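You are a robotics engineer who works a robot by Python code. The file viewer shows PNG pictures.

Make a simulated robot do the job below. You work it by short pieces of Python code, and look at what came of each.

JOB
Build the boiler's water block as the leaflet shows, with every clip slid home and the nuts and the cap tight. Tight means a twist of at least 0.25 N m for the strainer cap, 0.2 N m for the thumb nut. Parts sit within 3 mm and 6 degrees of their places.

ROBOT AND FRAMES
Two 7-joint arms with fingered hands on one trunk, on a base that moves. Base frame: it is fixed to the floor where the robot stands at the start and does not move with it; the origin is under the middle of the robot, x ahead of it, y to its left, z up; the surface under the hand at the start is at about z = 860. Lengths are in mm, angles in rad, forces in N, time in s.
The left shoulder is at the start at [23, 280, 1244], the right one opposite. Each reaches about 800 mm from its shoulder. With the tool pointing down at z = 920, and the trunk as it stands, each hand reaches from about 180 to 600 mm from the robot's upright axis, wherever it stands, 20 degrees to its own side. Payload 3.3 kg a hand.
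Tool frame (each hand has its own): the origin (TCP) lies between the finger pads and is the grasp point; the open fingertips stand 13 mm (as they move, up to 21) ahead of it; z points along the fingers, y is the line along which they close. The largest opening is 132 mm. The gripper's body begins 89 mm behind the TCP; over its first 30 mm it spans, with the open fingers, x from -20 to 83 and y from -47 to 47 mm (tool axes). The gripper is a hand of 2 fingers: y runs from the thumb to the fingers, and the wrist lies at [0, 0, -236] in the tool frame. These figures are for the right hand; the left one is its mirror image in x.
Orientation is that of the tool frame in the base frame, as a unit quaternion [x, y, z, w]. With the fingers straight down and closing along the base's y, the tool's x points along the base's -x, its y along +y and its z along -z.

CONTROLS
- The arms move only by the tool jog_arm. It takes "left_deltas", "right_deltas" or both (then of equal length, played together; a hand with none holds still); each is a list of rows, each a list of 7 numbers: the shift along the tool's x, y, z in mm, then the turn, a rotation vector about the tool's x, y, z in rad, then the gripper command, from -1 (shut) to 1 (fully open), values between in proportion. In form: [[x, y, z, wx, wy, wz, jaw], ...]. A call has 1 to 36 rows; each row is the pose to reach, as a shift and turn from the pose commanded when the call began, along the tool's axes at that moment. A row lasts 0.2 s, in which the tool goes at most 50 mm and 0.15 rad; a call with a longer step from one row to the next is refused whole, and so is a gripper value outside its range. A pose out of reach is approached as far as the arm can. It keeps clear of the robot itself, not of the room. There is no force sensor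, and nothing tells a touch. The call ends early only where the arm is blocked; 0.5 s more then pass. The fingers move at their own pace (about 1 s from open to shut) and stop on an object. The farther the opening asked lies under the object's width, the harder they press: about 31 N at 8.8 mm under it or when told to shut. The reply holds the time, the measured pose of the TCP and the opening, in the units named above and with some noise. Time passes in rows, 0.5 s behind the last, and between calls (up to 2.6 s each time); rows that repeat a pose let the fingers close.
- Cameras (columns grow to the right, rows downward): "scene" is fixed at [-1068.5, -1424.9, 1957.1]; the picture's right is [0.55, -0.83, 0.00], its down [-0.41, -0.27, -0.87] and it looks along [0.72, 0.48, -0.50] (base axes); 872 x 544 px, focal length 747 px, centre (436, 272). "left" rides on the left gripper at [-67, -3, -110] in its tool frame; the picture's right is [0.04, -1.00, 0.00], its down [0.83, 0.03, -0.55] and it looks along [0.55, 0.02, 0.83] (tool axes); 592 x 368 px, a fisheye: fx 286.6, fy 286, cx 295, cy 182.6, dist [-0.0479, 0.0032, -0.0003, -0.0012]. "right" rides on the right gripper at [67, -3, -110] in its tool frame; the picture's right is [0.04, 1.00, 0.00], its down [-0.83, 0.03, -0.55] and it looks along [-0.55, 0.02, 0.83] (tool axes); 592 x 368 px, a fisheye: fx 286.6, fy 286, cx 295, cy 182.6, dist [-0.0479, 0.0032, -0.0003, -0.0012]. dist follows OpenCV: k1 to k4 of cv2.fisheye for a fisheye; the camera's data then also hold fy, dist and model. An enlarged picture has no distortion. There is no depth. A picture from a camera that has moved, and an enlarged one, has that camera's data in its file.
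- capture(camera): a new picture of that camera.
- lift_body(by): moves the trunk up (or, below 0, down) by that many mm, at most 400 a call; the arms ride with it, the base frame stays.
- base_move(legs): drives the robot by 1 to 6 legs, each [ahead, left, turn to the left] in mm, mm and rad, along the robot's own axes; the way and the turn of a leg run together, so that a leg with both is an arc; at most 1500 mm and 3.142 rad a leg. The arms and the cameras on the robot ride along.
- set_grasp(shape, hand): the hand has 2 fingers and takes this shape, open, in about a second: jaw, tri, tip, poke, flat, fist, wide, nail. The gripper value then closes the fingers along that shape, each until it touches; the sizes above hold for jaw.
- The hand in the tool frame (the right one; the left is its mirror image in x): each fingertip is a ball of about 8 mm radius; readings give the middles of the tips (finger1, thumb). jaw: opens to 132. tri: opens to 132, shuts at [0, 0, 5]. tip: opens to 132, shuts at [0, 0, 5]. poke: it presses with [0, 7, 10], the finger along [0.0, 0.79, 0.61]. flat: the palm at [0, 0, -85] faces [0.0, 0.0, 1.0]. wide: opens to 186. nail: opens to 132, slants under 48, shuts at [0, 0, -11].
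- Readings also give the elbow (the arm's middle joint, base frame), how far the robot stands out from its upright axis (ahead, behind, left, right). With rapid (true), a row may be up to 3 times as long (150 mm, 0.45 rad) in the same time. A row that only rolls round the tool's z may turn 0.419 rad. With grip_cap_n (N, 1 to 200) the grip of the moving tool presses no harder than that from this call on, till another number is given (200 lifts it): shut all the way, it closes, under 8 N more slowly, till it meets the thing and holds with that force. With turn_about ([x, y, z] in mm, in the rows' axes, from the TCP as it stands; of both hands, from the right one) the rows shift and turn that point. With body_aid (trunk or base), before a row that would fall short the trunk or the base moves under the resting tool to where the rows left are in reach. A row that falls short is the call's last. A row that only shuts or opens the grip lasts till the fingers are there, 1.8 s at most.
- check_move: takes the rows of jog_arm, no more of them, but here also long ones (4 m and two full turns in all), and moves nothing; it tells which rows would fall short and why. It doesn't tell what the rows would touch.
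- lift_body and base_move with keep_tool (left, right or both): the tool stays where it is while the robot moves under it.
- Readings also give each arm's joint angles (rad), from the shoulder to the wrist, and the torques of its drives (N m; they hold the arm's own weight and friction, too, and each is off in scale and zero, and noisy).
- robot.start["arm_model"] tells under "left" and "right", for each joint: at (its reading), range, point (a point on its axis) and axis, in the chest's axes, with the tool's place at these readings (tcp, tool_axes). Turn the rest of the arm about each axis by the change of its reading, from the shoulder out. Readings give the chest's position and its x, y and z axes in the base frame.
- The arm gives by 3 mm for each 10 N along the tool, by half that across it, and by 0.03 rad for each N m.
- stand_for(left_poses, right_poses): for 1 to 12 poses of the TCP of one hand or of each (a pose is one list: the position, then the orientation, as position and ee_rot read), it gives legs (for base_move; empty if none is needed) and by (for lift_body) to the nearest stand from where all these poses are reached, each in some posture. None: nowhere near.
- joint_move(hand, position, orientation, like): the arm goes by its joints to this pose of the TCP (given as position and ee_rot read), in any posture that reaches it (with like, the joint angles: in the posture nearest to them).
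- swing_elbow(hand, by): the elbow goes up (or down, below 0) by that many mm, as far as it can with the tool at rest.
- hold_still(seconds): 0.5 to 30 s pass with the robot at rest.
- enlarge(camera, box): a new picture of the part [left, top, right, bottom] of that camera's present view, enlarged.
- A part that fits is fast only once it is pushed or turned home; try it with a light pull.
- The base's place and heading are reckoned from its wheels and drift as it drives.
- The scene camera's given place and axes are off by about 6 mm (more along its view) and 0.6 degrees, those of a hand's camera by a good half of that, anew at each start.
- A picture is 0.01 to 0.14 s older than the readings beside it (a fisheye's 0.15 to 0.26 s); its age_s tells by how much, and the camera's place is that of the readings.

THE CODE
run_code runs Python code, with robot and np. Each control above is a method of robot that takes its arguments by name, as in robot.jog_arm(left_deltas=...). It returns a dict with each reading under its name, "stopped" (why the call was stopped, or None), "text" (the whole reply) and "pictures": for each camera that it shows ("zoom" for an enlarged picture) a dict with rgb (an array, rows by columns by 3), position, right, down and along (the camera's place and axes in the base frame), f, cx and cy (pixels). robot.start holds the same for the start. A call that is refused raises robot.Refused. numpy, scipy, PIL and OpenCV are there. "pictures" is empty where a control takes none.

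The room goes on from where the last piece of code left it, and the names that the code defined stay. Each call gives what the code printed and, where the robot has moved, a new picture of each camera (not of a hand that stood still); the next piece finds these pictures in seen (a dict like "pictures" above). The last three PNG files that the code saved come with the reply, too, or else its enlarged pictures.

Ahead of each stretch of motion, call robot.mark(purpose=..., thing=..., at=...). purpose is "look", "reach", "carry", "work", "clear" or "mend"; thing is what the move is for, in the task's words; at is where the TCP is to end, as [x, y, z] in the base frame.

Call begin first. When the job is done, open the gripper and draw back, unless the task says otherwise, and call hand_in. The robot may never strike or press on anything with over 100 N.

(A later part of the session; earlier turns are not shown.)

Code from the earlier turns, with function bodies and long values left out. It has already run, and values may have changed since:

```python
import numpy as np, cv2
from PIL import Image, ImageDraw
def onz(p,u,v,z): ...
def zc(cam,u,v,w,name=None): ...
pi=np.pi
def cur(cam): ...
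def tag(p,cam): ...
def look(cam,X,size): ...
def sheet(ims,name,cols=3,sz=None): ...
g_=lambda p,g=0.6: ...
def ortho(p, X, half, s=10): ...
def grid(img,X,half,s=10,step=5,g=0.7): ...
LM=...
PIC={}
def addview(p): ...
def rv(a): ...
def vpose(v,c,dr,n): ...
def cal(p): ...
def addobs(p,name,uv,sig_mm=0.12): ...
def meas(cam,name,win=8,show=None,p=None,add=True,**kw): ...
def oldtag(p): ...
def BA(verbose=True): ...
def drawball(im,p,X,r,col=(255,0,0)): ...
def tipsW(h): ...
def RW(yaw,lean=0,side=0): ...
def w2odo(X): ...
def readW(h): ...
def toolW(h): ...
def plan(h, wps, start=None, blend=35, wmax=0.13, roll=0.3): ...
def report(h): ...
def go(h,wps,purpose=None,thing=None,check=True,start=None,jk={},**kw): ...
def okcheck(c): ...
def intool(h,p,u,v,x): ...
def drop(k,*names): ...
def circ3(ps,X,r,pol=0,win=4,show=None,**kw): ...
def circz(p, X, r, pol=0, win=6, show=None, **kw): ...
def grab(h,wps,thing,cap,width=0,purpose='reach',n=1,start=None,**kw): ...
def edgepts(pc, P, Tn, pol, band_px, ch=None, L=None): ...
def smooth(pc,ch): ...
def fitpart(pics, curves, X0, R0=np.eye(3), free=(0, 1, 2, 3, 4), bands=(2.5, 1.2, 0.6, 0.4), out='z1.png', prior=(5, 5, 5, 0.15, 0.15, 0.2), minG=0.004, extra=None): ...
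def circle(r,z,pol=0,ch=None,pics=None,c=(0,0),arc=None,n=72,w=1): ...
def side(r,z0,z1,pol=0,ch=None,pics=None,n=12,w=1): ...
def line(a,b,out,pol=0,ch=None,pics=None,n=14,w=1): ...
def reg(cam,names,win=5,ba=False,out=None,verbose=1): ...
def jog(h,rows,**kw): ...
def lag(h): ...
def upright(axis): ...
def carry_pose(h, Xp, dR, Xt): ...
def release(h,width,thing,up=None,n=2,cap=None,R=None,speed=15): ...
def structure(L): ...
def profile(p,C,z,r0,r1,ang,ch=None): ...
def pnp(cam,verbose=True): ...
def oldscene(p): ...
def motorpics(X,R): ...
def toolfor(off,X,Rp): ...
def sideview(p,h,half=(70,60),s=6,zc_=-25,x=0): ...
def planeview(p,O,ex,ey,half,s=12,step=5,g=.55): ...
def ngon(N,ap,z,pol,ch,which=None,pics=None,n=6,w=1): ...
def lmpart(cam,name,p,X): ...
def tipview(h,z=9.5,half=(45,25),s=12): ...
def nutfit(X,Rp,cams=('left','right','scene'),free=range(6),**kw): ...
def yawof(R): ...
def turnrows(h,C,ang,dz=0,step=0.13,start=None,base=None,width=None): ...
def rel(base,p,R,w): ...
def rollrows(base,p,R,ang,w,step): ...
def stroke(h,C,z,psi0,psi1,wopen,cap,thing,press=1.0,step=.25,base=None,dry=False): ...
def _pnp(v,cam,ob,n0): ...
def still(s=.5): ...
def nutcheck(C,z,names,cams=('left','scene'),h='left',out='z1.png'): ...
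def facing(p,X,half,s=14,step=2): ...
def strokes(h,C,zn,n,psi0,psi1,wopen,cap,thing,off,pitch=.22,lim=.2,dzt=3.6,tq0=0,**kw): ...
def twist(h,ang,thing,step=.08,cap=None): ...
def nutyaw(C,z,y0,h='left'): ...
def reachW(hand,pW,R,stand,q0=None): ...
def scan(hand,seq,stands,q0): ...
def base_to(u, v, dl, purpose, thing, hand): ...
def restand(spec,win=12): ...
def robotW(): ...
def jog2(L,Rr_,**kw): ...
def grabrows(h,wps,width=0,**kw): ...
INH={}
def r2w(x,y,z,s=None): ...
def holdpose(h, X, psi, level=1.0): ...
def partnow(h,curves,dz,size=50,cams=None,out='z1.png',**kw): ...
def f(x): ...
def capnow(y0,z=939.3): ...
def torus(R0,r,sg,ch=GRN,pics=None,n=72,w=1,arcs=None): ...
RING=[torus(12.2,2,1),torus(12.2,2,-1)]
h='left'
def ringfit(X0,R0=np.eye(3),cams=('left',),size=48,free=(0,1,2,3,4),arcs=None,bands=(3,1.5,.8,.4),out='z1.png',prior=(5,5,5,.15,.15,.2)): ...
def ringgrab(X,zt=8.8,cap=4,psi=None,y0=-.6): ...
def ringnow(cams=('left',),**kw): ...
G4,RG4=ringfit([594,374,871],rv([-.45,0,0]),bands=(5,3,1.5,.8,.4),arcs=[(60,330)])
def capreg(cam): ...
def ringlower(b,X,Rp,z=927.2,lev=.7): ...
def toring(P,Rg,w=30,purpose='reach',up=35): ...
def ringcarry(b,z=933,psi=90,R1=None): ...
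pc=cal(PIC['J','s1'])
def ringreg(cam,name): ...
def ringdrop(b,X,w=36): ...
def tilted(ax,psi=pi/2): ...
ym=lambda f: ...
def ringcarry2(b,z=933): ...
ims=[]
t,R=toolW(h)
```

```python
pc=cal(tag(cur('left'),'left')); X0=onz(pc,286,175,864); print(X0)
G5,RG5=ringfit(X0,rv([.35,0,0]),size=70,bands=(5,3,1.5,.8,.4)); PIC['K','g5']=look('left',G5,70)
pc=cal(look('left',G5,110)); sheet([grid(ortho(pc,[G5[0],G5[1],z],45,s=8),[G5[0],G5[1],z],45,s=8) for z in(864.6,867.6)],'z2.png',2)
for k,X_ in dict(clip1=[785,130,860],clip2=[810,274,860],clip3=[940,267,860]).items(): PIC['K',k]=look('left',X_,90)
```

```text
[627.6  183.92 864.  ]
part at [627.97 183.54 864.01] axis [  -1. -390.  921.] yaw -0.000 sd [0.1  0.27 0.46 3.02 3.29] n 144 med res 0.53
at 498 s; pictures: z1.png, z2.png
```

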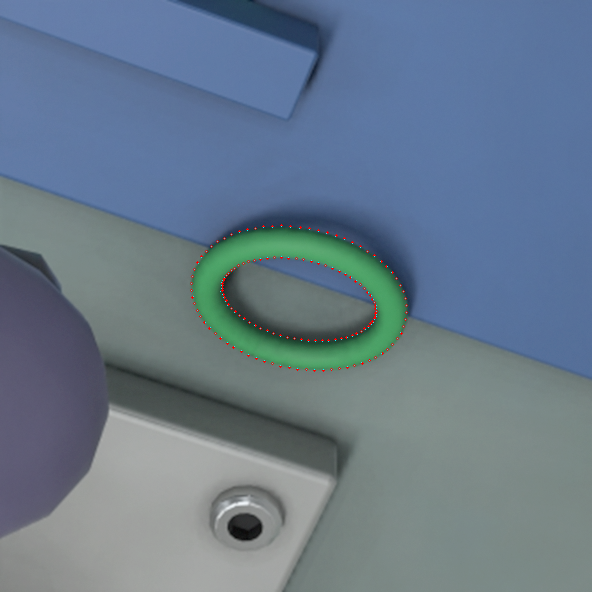

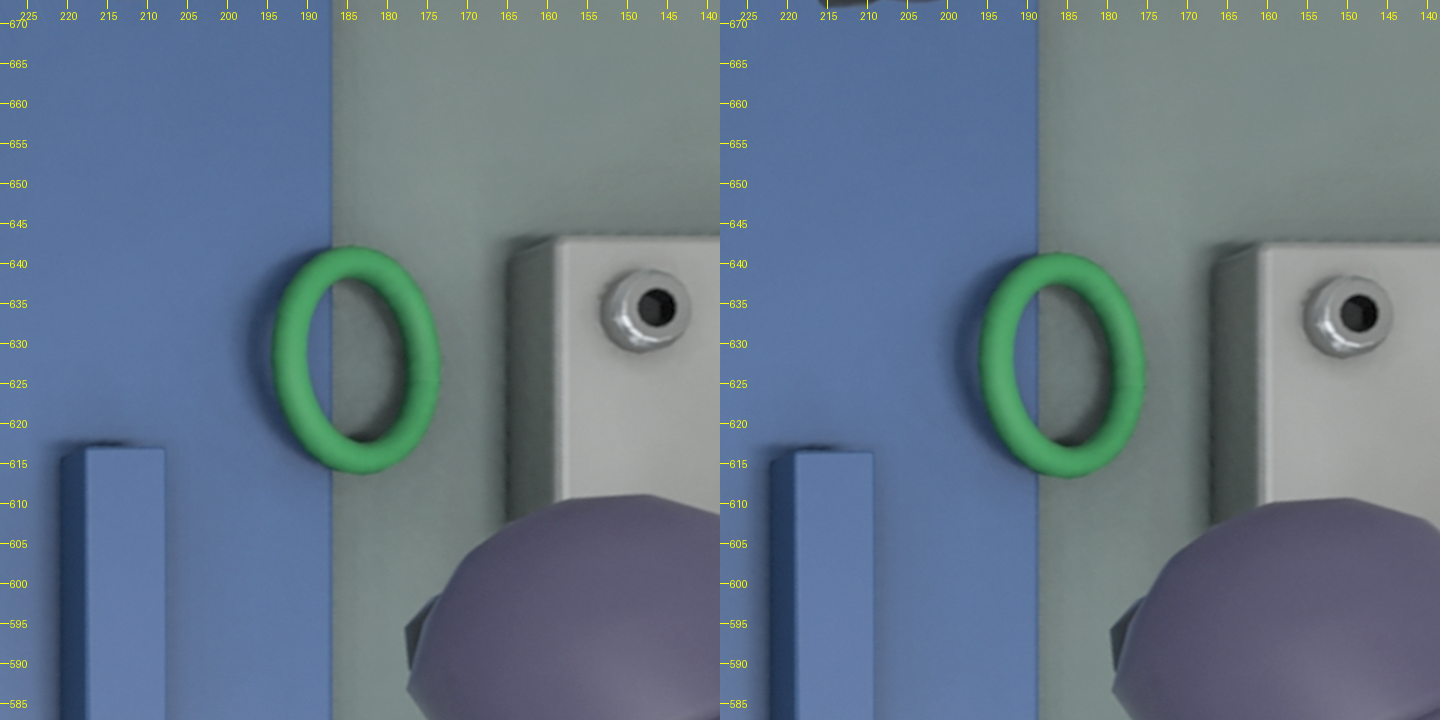

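```python
G5=np.array([627.9,183.8,864.5]); Rg=tilted([0,-np.sin(.37),np.cos(.37)]); P=G5-Rg@[-1,-.5,10]; print(P,Rg[:,0],Rg[:,2])
go(h,[([628,215,925],tilted([0,-.2,1]),30,35),(P+[0,3,14],Rg,None,18),(P,None,None,8)],'mend','green O-ring',blend=[25,8]); still()
reg('left',['tS2','sNL','sFL'],out='z2.png')
X,Rp=fitpart([look('left',G5,48),PIC['K','g5']],RING,G5,RG5); t,R=toolW(h); print(R.T@(X-t),R.T@Rp[:,2])
X1,_=ringfit(X,Rp,out=None); print(R.T@(X1-t))
tipview('left',z=-10.6,half=(40,25),s=14).save('z3.png')
```

```text
[627.4  179.25 873.46] [-0.   -0.93 -0.36] [ 0.    0.36 -0.93]
11 rows; aim [627.4  179.25 873.46]
left at [626.36 181.44 875.9 ] yaw 1.569 z axis [   2.  354. -935.] width 28.5 tips [[0.0, 22.8, -10.9], [0.8, -23.4, -11.0]] q [1.642, 0.485, -2.253, 1.599, -1.243, -0.126, -0.449] tq [13.23, -0.71, 4.38, -1.26, -0.49, -0.26, -0.04] t 501.4
tS2 [-0.35  0.1 ] r1.67 q0.00  | sNL [-2.95 -0.18] r2.40 q0.00  | sFL [-1.26 -0.31] r2.44 q0.00  | 
pnp left [ 1.07 -0.35 -1.29  0.42 -1.33  1.06] {'tS2': 0.2, 'sNL': 0.1, 'sFL': 0.3}
toolW [626.81 181.89 873.74] z [  -0.  357. -934.] read [626.37 181.8  876.  ]
part at [627.74 184.16 865.1 ] axis [  -0. -393.  920.] yaw -0.000 sd [0.01 0.02 0.05 1.72 2.58] n 288 med res 0.62
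[ 0.96 -0.94  8.88] [ 0.04  0.   -1.  ]
part at [627.7  184.14 864.72] axis [  -4. -389.  921.] yaw -0.000 sd [0.02 0.03 0.18 3.85 4.34] n 144 med res 0.70
[ 1.12 -0.89  9.23]
at 502 s; pictures: scene, left, z2.png, z1.png, z3.png
```

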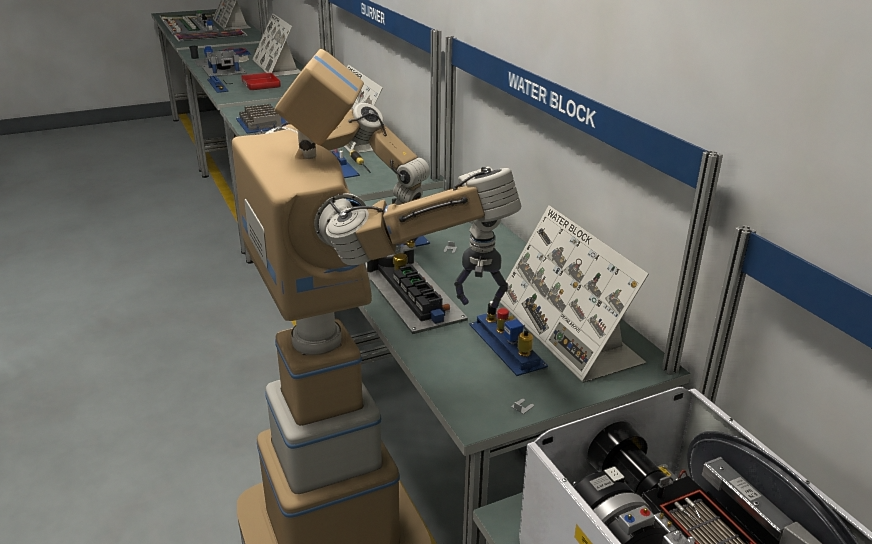

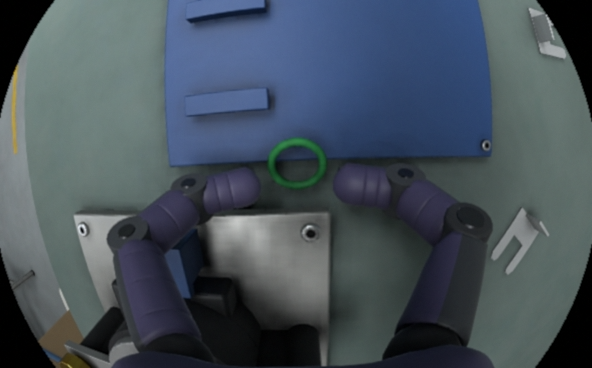

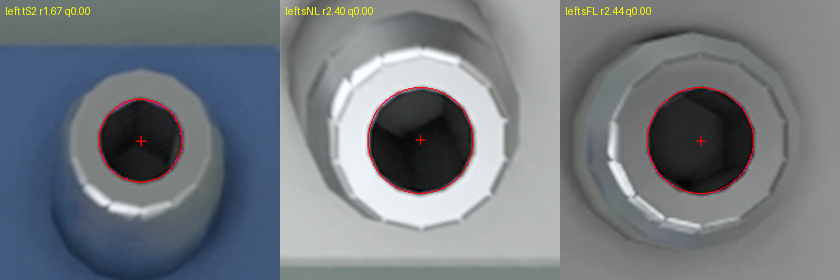

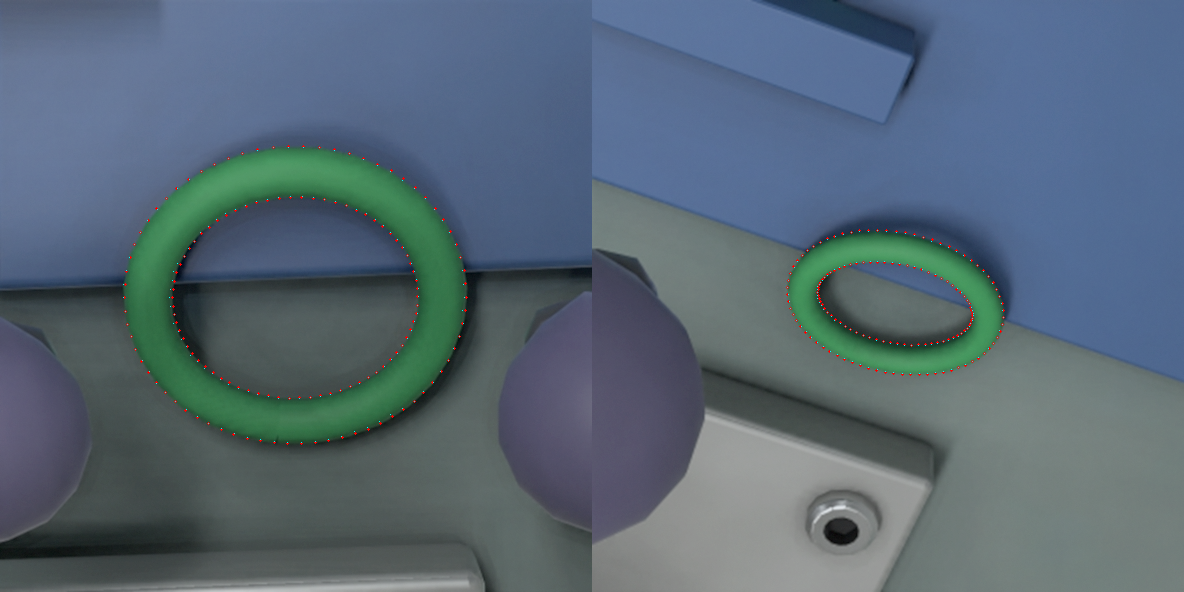

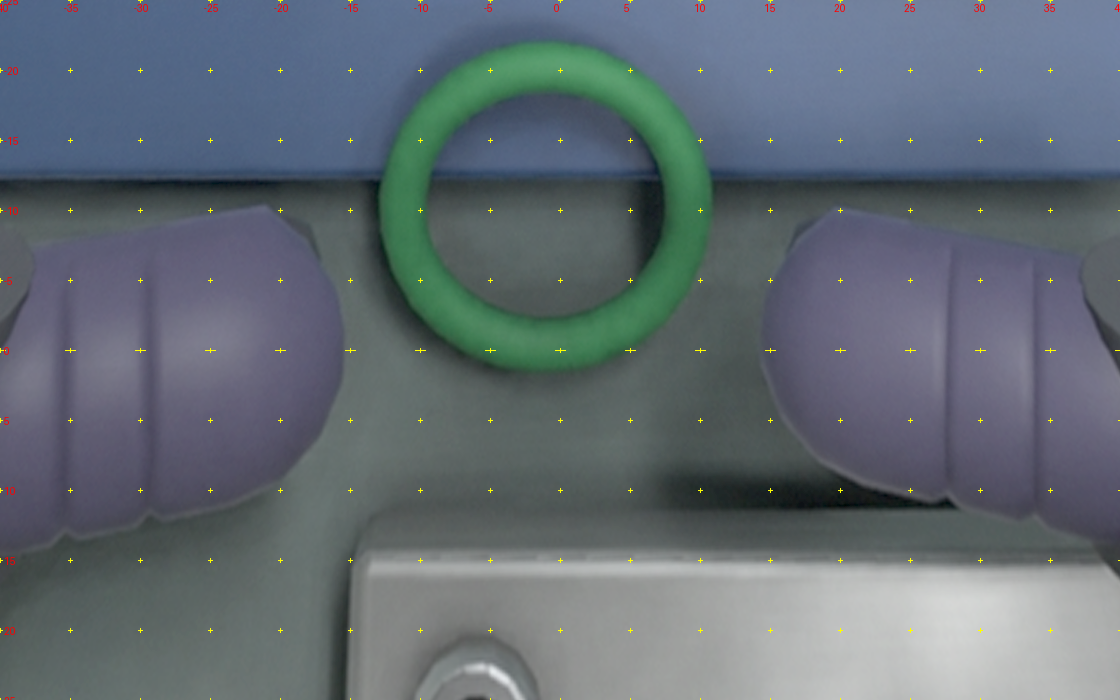

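```python
Xr=(X+X1)/2; P=Xr-R@[0.0,-.6,-3.7]; print(P)
grab(h,[(P,None,None,4)],'green O-ring',5,purpose='mend',n=2)
still(); report(h); INH[h]=(np.array([0,-.5,-1.8]),np.diag([1,-1,-1.]))
reg('left',['tS2','sNL','sFL']); X,Rp=ringnow(); lag(h); tipview('left',z=-2,half=(40,25),s=14).save('z3.png')
```

```text
[627.12 185.47 861.45]
8 rows; aim [627.12 185.47 861.45]
left at [625.72 185.06 862.7 ] yaw 1.569 z axis [   2.  354. -935.] width 22.7 tips [[0.3, 19.0, -10.9], [-0.7, -19.8, -12.3]] q [1.614, 0.483, -2.262, 1.566, -1.216, -0.138, -0.471] tq [13.63, -0.54, 3.78, -1.1, -0.58, -0.16, 0.03] t 503.9
left at [626.72 186.29 863.5 ] yaw 1.569 z axis [   2.  354. -935.] width 21.5 tips [[0.3, 19.0, -10.9], [0.1, -20.3, -11.0]] q [1.614, 0.483, -2.262, 1.566, -1.218, -0.138, -0.471] tq [12.25, -1.22, 3.57, -1.51, -0.53, -0.1, -0.02] t 504.4
tS2 [1.31 0.31] r1.67 q0.00  | sNL [-2.06 -0.23] r2.40 q0.00  | sFL [-0.1  -0.33] r2.44 q0.00  | 
pnp left [ 0.19 -0.55 -1.63  0.27  0.39  0.14] {'tS2': 0.2, 'sNL': 0.1, 'sFL': 0.3}
toolW [627.37 185.09 862.48] z [  -0.  358. -934.] read [626.72 186.29 863.5 ]
part at [628.   184.08 863.95] axis [  -3. -383.  924.] yaw -1.571 sd [0.02 0.05 0.31 5.04 4.74] n 100 med res 0.56
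in hand [ 0.42 -0.63 -1.74] [   27.     4. -1000.]
actual-commanded [0.47 0.34 0.56] [-5.88  1.91 -0.47]
at 504 s; pictures: scene, left, z1.png, z3.png
```

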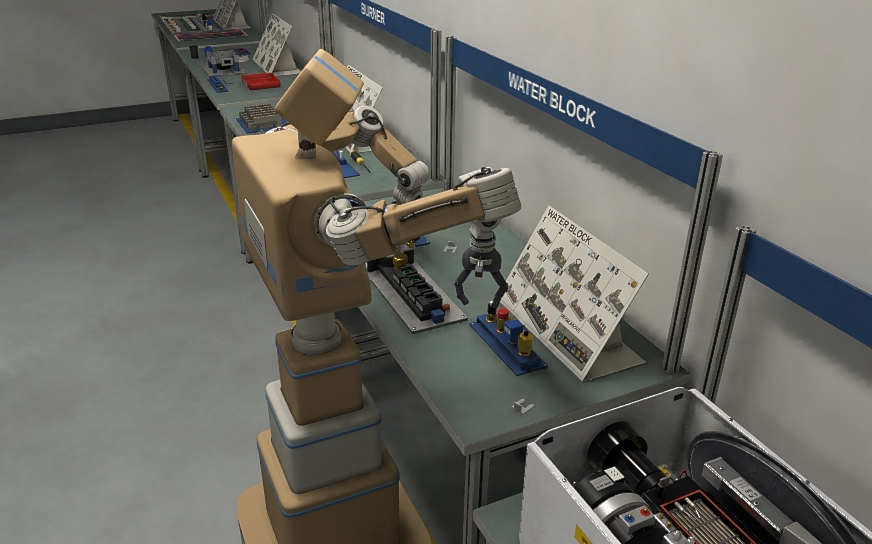

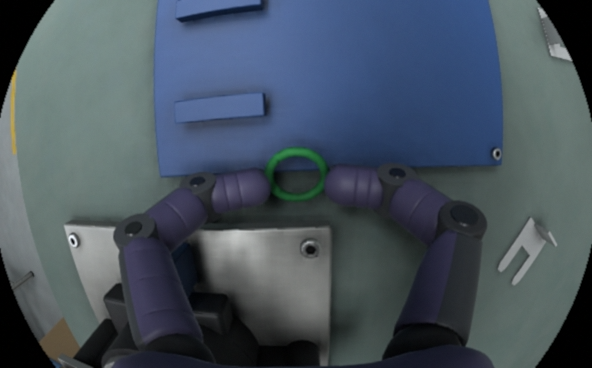

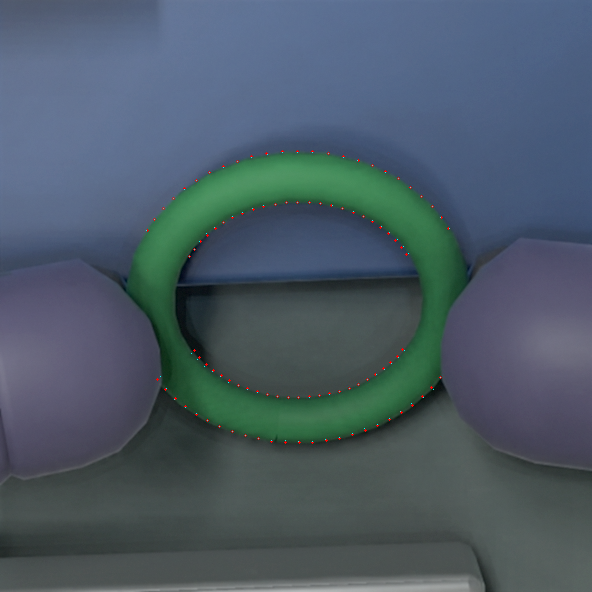

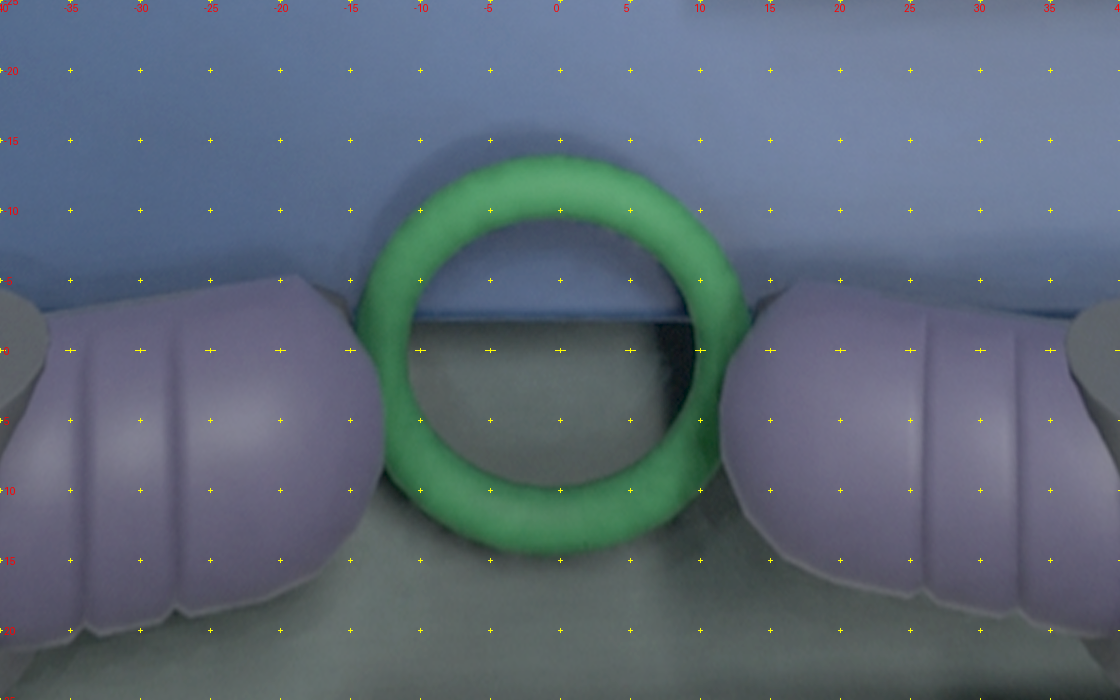

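```python
t,R=toolW(h)
go(h,[(t-R[:,2]*3,None,None,1.2),(t-R[:,2]*8+[0,1,3],None,None,4),(t+[0,8,28],RW(pi/2),None,8)],'mend','green O-ring',blend=[0,3],wmax=.07); still(1.5); report(h)
reg('left',['tS2','sNL','sFL']); X,Rp=ringnow(); tipview('left',z=-2,half=(40,25),s=14).save('z3.png')
```

```text
12 rows; aim [627.37 193.09 890.48]
left at [628.07 192.94 891.4 ] yaw 1.568 z axis [   -1.     3. -1000.] width 21.1 tips [[-0.1, 19.0, -9.8], [0.1, -19.3, -10.5]] q [1.689, 0.843, -2.147, 1.627, -1.073, 0.044, -0.799] tq [10.84, -1.34, 5.12, -1.05, 0.07, -0.17, -0.01] t 507.3
left at [626.47 193.23 890.2 ] yaw 1.568 z axis [   -2.     1. -1000.] width 21.0 tips [[-0.1, 19.0, -9.8], [0.1, -19.3, -10.5]] q [1.688, 0.843, -2.149, 1.627, -1.073, 0.042, -0.799] tq [11.89, -1.7, 5.25, -1.42, -0.04, 0.0, -0.03] t 508.8
tS2 [1.7 0.4] r1.67 q0.00  | sNL [0.84 0.05] r2.39 q0.00  | sFL [1.11 0.06] r2.42 q0.00  | 
pnp left [-0.58 -0.56 -0.59 -0.1   2.27 -2.26] {'tS2': 0.2, 'sNL': 0.1, 'sFL': 0.2}
toolW [627.   193.41 889.28] z [   -3.     5. -1000.] read [626.47 193.23 890.2 ]
part at [627.19 192.9  890.03] axis [-20. -42. 999.] yaw -1.572 sd [0.02 0.15 0.26 4.85 3.97] n 99 med res 0.52
in hand [ 0.5  -0.19 -0.76] [  37.   22. -999.]
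at 509 s; pictures: scene, left, z1.png, z3.png
```

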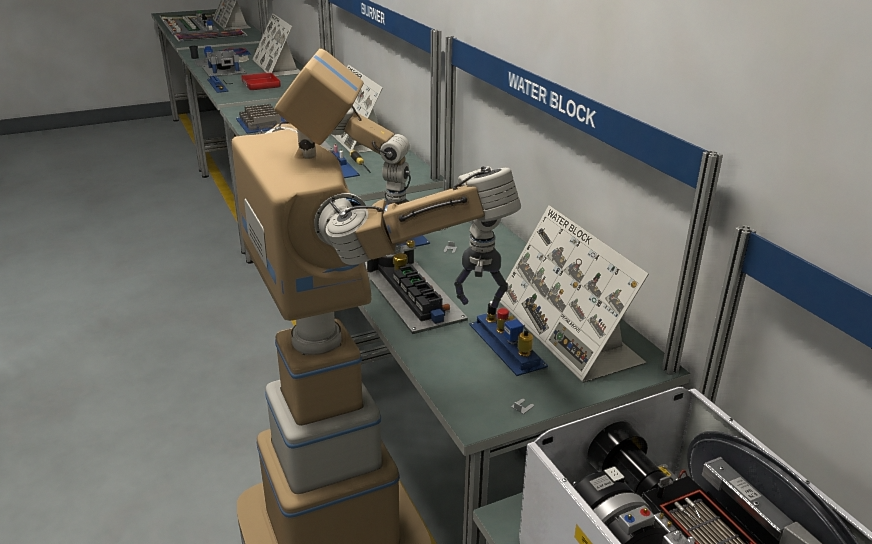

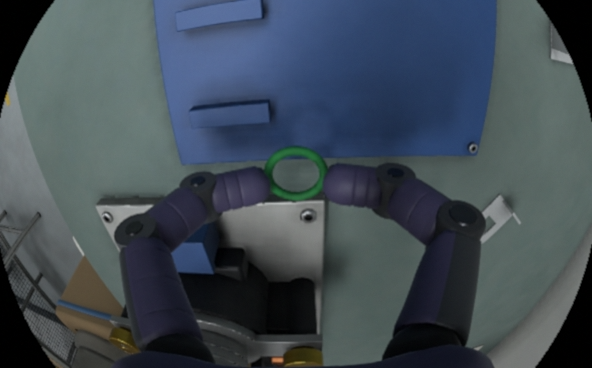

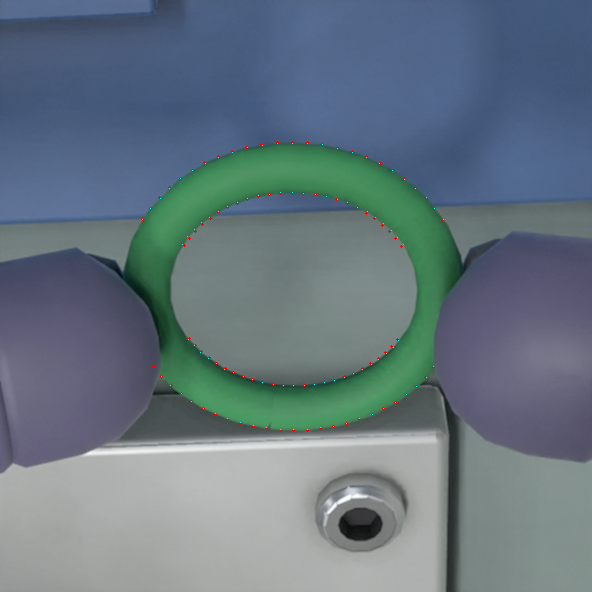

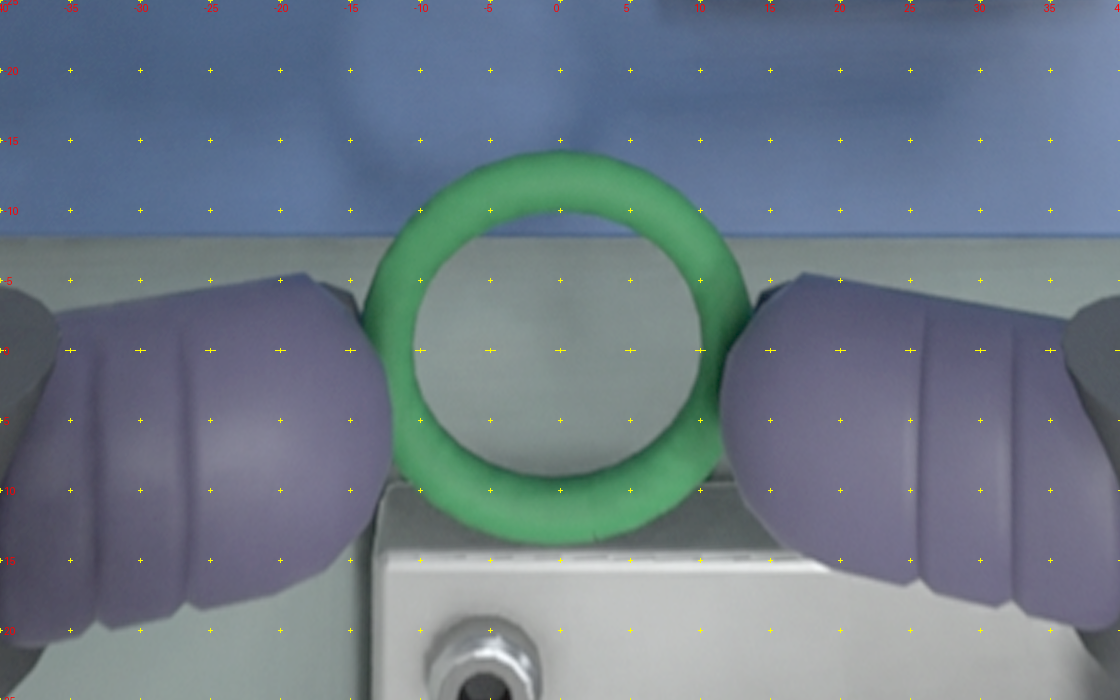

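```python
def ringcarry3(b,first=None,z=933,v=32):
    h='left'; t,R=toolW(h); B=np.array(LM[b]); Rg=RW(pi/2); P=np.array([B[0],B[1],z])-Rg@np.array([.5,-.6,-1.8])
    wps=(first or [])+[([672,165,960],Rg,None,v*.8),([678,30,962],None,None,v),(P+[0,0,28],None,None,v),(P,None,None,12)]
    go(h,wps,'carry','green O-ring',blend=[40]*(len(wps)-2)+[18]); still()
ringcarry3('b3')
ringreg('left','r2'); reg('left',['sNR','sFR']); X,Rp=ringnow(cams=('left','scene'))
```

```text
19 rows; aim [ 560.4  -157.54  931.2 ]
left at [ 561.26 -157.39  934.1 ] yaw 1.573 z axis [    3.    -6. -1000.] width 21.5 tips [[0.2, 19.0, -10.9], [-0.1, -18.7, -12.3]] q [1.714, -0.086, -1.927, 1.672, -1.185, 0.089, 0.187] tq [12.07, 0.14, 5.75, -1.01, 0.06, -0.05, -0.05] t 513.4
part at [ 561.34 -105.39  911.8 ] axis [   0.    0. 1000.] yaw 0.000 sd [0.02 0.02] n 144 med res 0.67
sNR [-0.29 -1.02] r2.37 q0.04  | sFR [-0.04 -1.18] r2.36 q0.04  | 
pnp left [-0.22  1.44 -0.45 -2.18 -0.46  1.71] {'r2': 0.7, 'sNR': 0.8, 'sFR': 0.8}
toolW [ 561.29 -156.78  933.32] z [    3.    -9. -1000.] read [ 561.26 -157.39  934.1 ]
part at [ 561.76 -156.82  935.41] axis [-45. -29. 999.] yaw -1.564 sd [0.02 0.04 0.06 2.67 3.83] n 187 med res 0.78
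in hand [ 0.05 -0.47 -2.09] [  37.   42. -998.]
at 514 s; pictures: scene, left, z1.png
```

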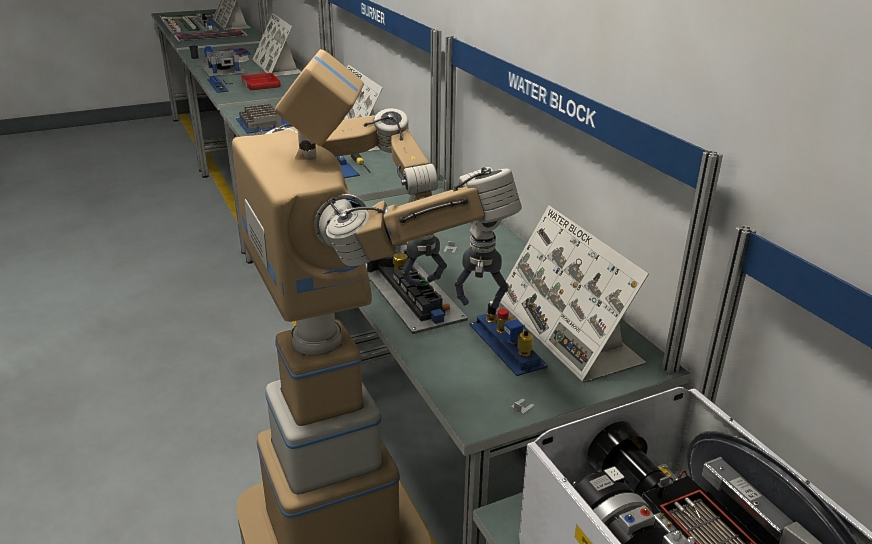

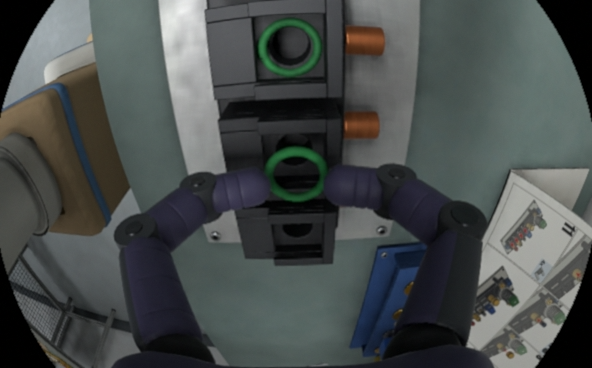

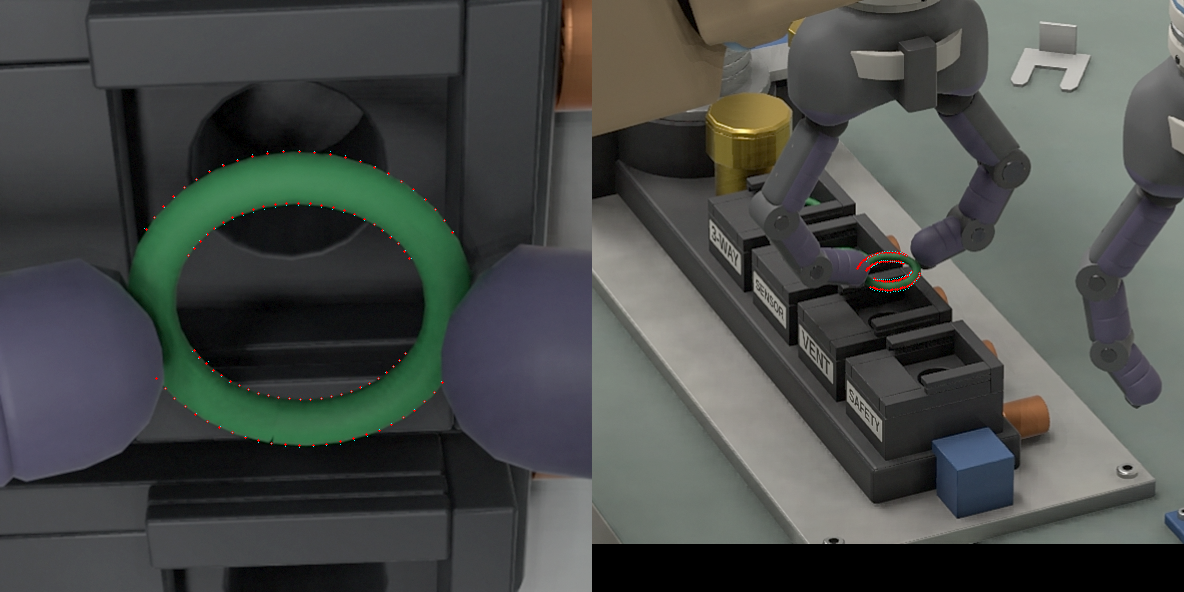

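```python
ringlower('b3',X,Rp,lev=.4)
ringreg('left','r2'); reg('left',['sNR','sFR']); X,Rp=ringnow(cams=('left','scene'))
pc=cal(look('left',[558,-131,918],120))
sheet([grid(ortho(pc,[561,v_,923.5],28,s=12),[561,v_,923.5],28,s=12,g=.45) for v_ in(-104,-158)],'z3.png',2)
```

```text
3 rows; aim [ 560.49 -158.03  925.11]
left at [ 560.12 -159.88  924.8 ] yaw 1.575 z axis [  -16.   -16. -1000.] width 21.5 tips [[0.2, 19.0, -10.9], [-0.1, -18.7, -12.3]] q [1.689, -0.082, -1.939, 1.646, -1.166, 0.091, 0.159] tq [11.64, 0.26, 5.41, -1.44, 0.05, -0.11, -0.07] t 515.0
part at [ 561.3  -104.86  911.8 ] axis [   0.    0. 1000.] yaw 0.000 sd [0.02 0.02] n 143 med res 0.77
sNR [-0.33 -1.22] r2.37 q0.04  | sFR [ 0.56 -1.35] r2.37 q0.04  | 
pnp left [-0.08  0.75 -1.05 -1.56  0.47  0.28] {'r2': 0.6, 'sNR': 0.8, 'sFR': 0.8}
toolW [ 560.99 -157.78  924.33] z [  -15.   -18. -1000.] read [ 560.17 -159.97  924.9 ]
part at [ 561.84 -157.61  926.93] axis [ 16. -40. 999.] yaw -1.565 sd [0.03 0.05 0.07 2.3  4.19] n 184 med res 0.83
in hand [-0.12 -0.8  -2.62] [  58.   -1. -998.]
at 515 s; pictures: scene, left, z1.png, z3.png
```

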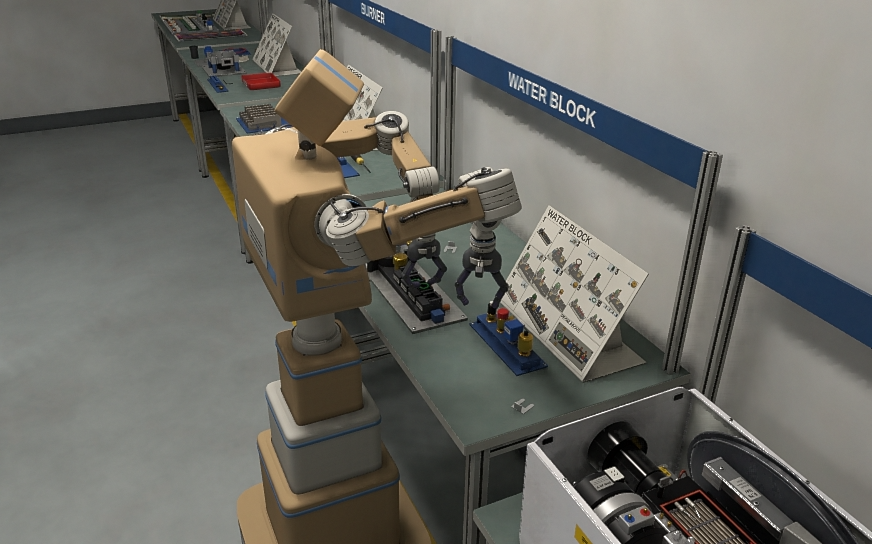

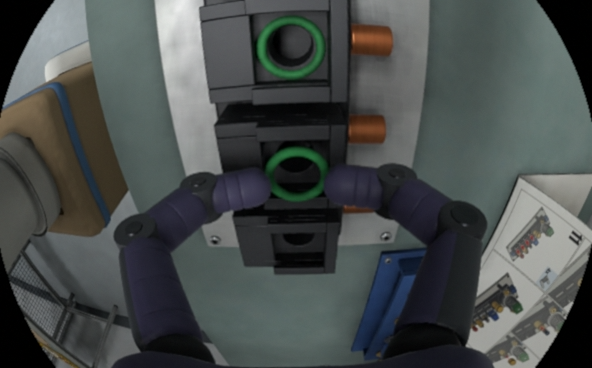

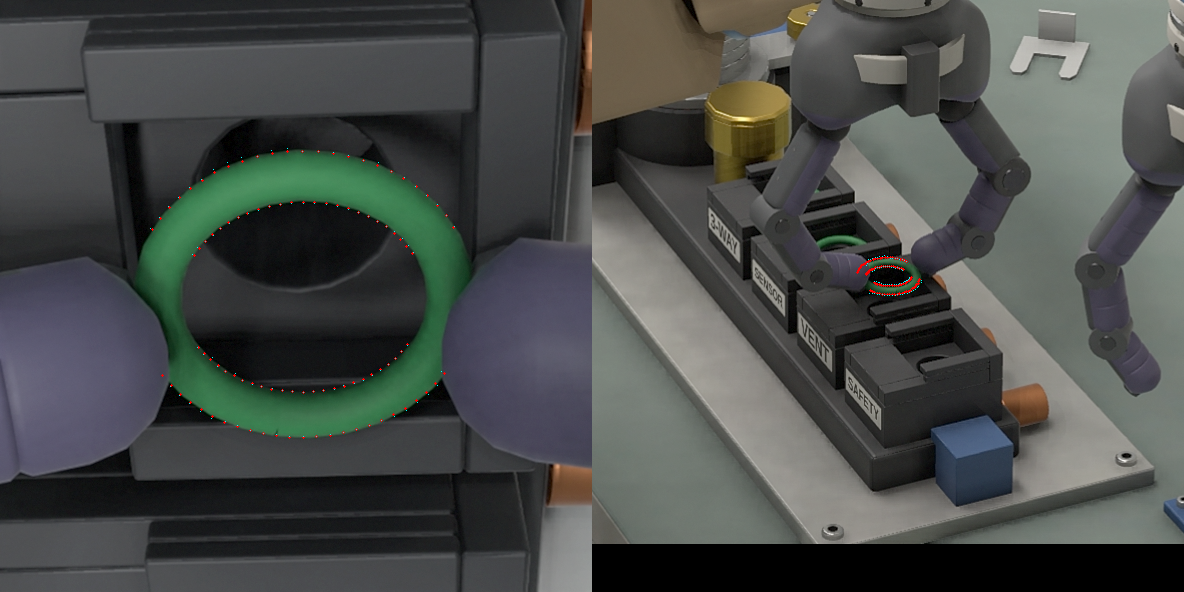

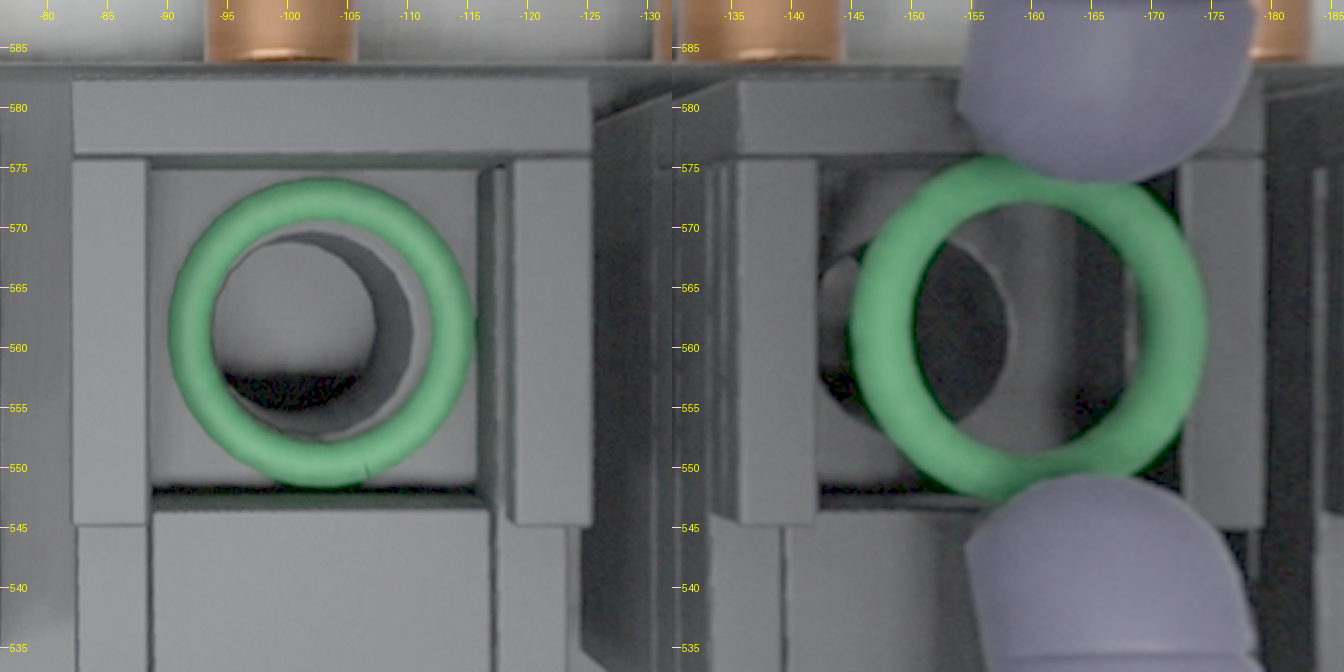

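```python
LM['r2']=np.array([561.2,-104.5,911.8])
ringdrop('b3',np.array([X[0],-158.05,X[2]]))
ringreg('left','r2'); reg('left',['sNR','sFR'])
p=look('left',[561,-158,913],55)
X,Rp=fitpart([p],[torus(12.2,2,1,arcs=[(160,380)]),torus(12.2,2,-1,arcs=[(150,390)])],[561,-158,911.8],bands=(2,1,.5))
for tl in(.46,.35,.25):
    scan('left',[('g4h',G4+[0,15,30],tilted([0,np.sin(tl),np.cos(tl)])),('g4',G4,tilted([0,np.sin(tl),np.cos(tl)])),('g4b',G4,tilted([0,np.sin(tl),np.cos(tl)],-pi/2))],[robotW()],[1.511, 1.098, -2.138, 1.316, -0.794, 0.616, -1.25])
```

```text
left at [ 561.1  -158.44  924.9 ] yaw 1.575 z axis [  -14.   -17. -1000.] width 35.3 tips [[0.2, 25.7, -11.4], [0.3, -27.2, -12.1]] q [1.689, -0.084, -1.939, 1.648, -1.166, 0.089, 0.162] tq [12.13, 0.18, 5.56, -1.17, 0.03, -0.08, -0.01] t 517.6
part at [ 561.67 -103.91  911.8 ] axis [   0.    0. 1000.] yaw 0.000 sd [0.02 0.02] n 144 med res 0.76
sNR [0.14 0.25] r2.37 q0.04  | sFR [0.59 0.35] r2.37 q0.03  | 
pnp left [-0.56 -0.57 -0.55 -0.84 -0.72  0.26] {'r2': 0.2, 'sNR': 0.3, 'sFR': 0.3}
toolW [ 560.51 -158.31  924.24] z [  -15.   -15. -1000.] read [ 561.1  -158.44  924.9 ]
part at [ 561.26 -157.38  912.27] axis [ -9.  40. 999.] yaw 0.000 sd [ 0.02  0.14  0.23 13.89  7.23] n 92 med res 0.57
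(np.float64(242.01732862829692), np.float64(-197.2904996853712), np.float64(-0.004773233682303032), 41.200000000000045) g4h:16(e0.35 w-0.79 r-1.6) g4:0(e0.35 w-0.51 r-1.4) g4b:119(e0.35 w1.24 r-3.0)
(np.float64(242.01732862829692), np.float64(-197.2904996853712), np.float64(-0.004773233682303032), 41.200000000000045) g4h:0(e0.50 w-0.90 r-1.7) g4:0(e0.53 w-0.89 r-1.6) g4b:149(e0.35 w1.24 r-3.0)
(np.float64(242.01732862829692), np.float64(-197.2904996853712), np.float64(-0.004773233682303032), 41.200000000000045) g4h:0(e0.77 w-0.97 r-1.6) g4:0(e0.82 w-0.90 r-1.6) g4b:373(e2.37 w-1.22 r-3.0)
at 518 s; pictures: scene, left, z1.png
```

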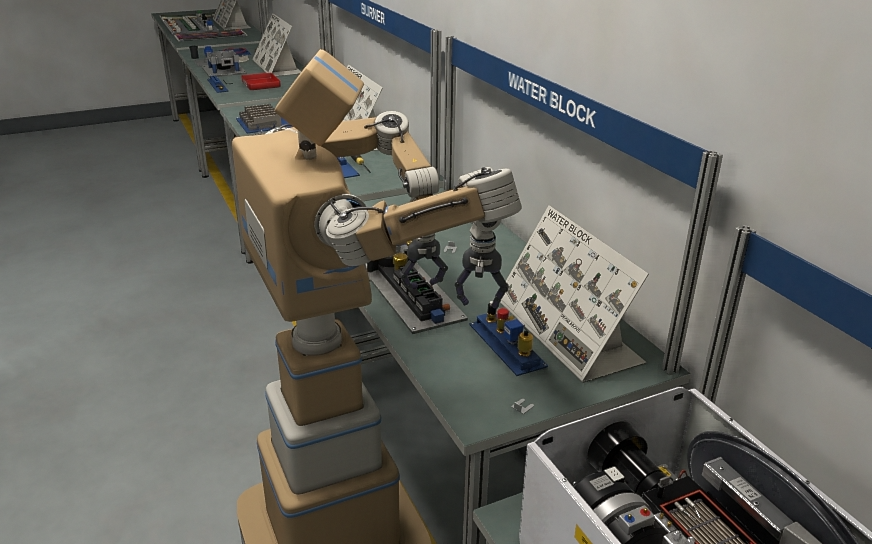

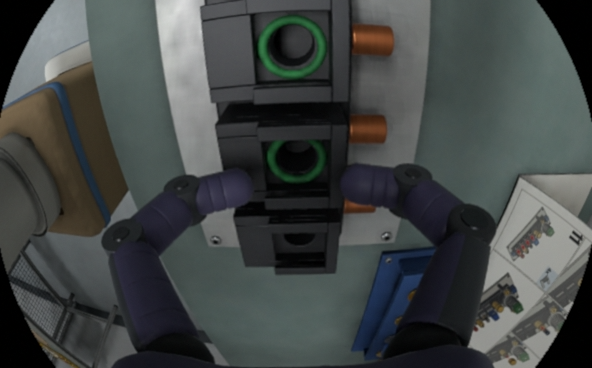

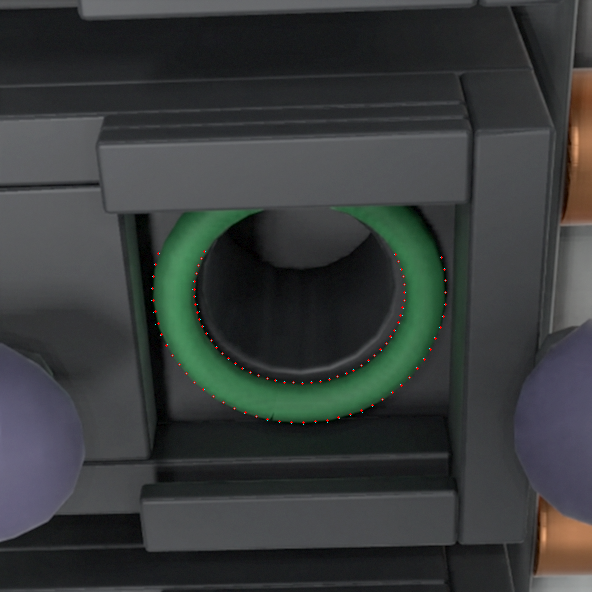

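```python
LM['r3']=np.array([561.2,-157.6,911.8])
u0,v0,d0,z0=robotW(); T4=tilted([0,.445,.896])
seq=[('g4h',G4+[0,10,25],T4),('g4',G4+[0,-1,-3],T4),('up',[605,370,905],pi/2),('behind',[678,100,962],pi/2),('b4h',[561,-212,960],pi/2),('b4',[561,-212,925],pi/2)]
scan('left',seq,[(u0,v0,d0,z0),(u0,v0,d0,z0-40),(u0,v0,d0,z0-70),(u0,v0,d0,z0-100),(u0+28,v0,d0,z0),(u0+28,v0+15,d0,z0),(u0+28,v0+15,d0,z0-30)],[1.511, 1.098, -2.138, 1.316, -0.794, 0.616, -1.25])
t,R=toolW(h)
c=robot.check_move(left_deltas=[rel((t,R),[600,200,1035],RW(pi/2),30),rel((t,R),[595,370,920],tilted([0,.3,.95]),30),rel((t,R),G4+[0,5,9],T4,30),rel((t,R),G4+[0,-1,-3],T4,30)]); print(c['text'])
```

```text
(np.float64(242.01732862829692), np.float64(-197.2904996853712), np.float64(-0.004773233682303032), 41.200000000000045) g4h:11(e0.35 w-0.76 r-1.6) g4:0(e0.35 w-0.48 r-1.3) up:0(e1.18 w-1.12 r-1.4) behind:0(e1.46 w-1.30 r-0.7) b4h:0(e1.41 w-1.37 r0.1) b4:0(e1.36 w-1.32 r0.1)
(np.float64(242.01732862829692), np.float64(-197.2904996853712), np.float64(-0.004773233682303032), 1.2000000000000455) g4h:20(e0.47 w-1.08 r-1.8) g4:6(e0.40 w-0.91 r-1.7) up:0(e1.15 w-1.41 r-1.6) behind:0(e1.47 w-1.41 r-0.7) b4h:0(e1.44 w-1.41 r0.1) b4:0(e1.42 w-1.36 r0.1)
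(np.float64(242.01732862829692), np.float64(-197.2904996853712), np.float64(-0.004773233682303032), -28.799999999999955) g4h:25(e0.53 w-1.25 r-1.9) g4:12(e0.49 w-1.11 r-1.8) up:0(e1.20 w-1.41 r-1.5) behind:0(e1.49 w-1.41 r-0.7) b4h:0(e1.46 w-1.41 r0.1) b4:0(e1.45 w-1.36 r0.1)
(np.float64(242.01732862829692), np.float64(-197.2904996853712), np.float64(-0.004773233682303032), -58.799999999999955) g4h:31(e0.57 w-1.39 r-2.0) g4:17(e0.55 w-1.27 r-1.9) up:0(e1.23 w-1.42 r-1.5) behind:0(e1.49 w-1.40 r-0.7) b4h:0(e1.47 w-1.37 r0.1) b4:0(e1.48 w-1.33 r0.2)
(np.float64(270.0173286282969), np.float64(-197.2904996853712), np.float64(-0.004773233682303032), 41.200000000000045) g4h:0(e0.50 w-0.84 r-1.7) g4:0(e0.50 w-0.80 r-1.6) up:0(e1.31 w-1.20 r-1.5) behind:0(e1.62 w-1.37 r-0.6) b4h:0(e1.53 w-1.41 r0.2) b4:0(e1.48 w-1.35 r0.2)
(np.float64(270.0173286282969), np.float64(-182.2904996853712), np.float64(-0.004773233682303032), 41.200000000000045) g4h:0(e0.68 w-0.89 r-1.7) g4:0(e0.70 w-0.83 r-1.6) up:0(e1.40 w-1.13 r-1.4) behind:0(e1.65 w-1.28 r-0.5) b4h:0(e1.48 w-1.34 r0.2) b4:0(e1.43 w-1.28 r0.2)
(np.float64(270.0173286282969), np.float64(-182.2904996853712), np.float64(-0.004773233682303032), 11.200000000000045) g4h:0(e0.73 w-1.02 r-1.7) g4:0(e0.76 w-0.97 r-1.7) up:0(e1.44 w-1.23 r-1.4) behind:0(e1.67 w-1.32 r-0.5) b4h:0(e1.51 w-1.34 r0.2) b4:0(e1.48 w-1.29 r0.2)
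every row is in reach
left fingertips at the last pose, as now bent (base frame): [[684.0, 22.0, 880.0], [729.0, -6.0, 881.0]]
at 518 s; pictures: scene
```

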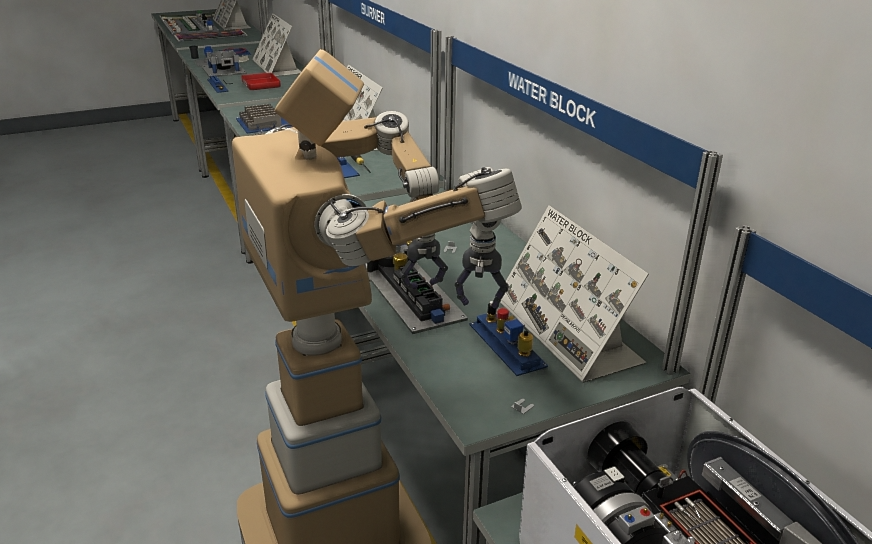

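```python
G4=np.array([592.85,374.65,872.1]); T4=tilted([0,np.sin(.425),np.cos(.425)]); P=G4-T4@[0,-.5,9.5]
wps=[(t+[0,0,35],None,None,25),([678,30,965],RW(pi/2),30,48),([672,165,962],None,None,48),([600,345,925],tilted([0,.3,.95]),None,42),(P+[0,0,12],T4,None,20),(P,None,None,8)]
go(h,wps,'reach','green O-ring',blend=[20,45,45,20,5]); still()
X,Rp=ringfit(G4,RG4); t,R=toolW(h); print(R.T@(X-t),R.T@Rp[:,2])
tipview('left',z=-10.6,half=(40,25),s=14).save('z3.png')
```

```text
20 rows; aim [592.35 378.57 880.75]
left at [591.14 377.15 882.5 ] yaw 1.570 z axis [   4. -411. -912.] width 30.1 tips [[-0.7, 22.6, -10.5], [0.0, -24.0, -11.5]] q [1.382, 0.887, -2.459, 0.454, -0.819, 1.223, -1.621] tq [10.78, 1.51, 1.5, -3.78, -0.01, 0.35, -0.03] t 522.6
part at [590.93 374.92 871.55] axis [ -3. 483. 876.] yaw 0.000 sd [0.01 0.13 0.1  4.52 5.5 ] n 144 med res 0.55
[-1.02 -0.31 10.66] [-0.08  0.   -1.  ]
at 523 s; pictures: scene, left, z1.png, z3.png
```

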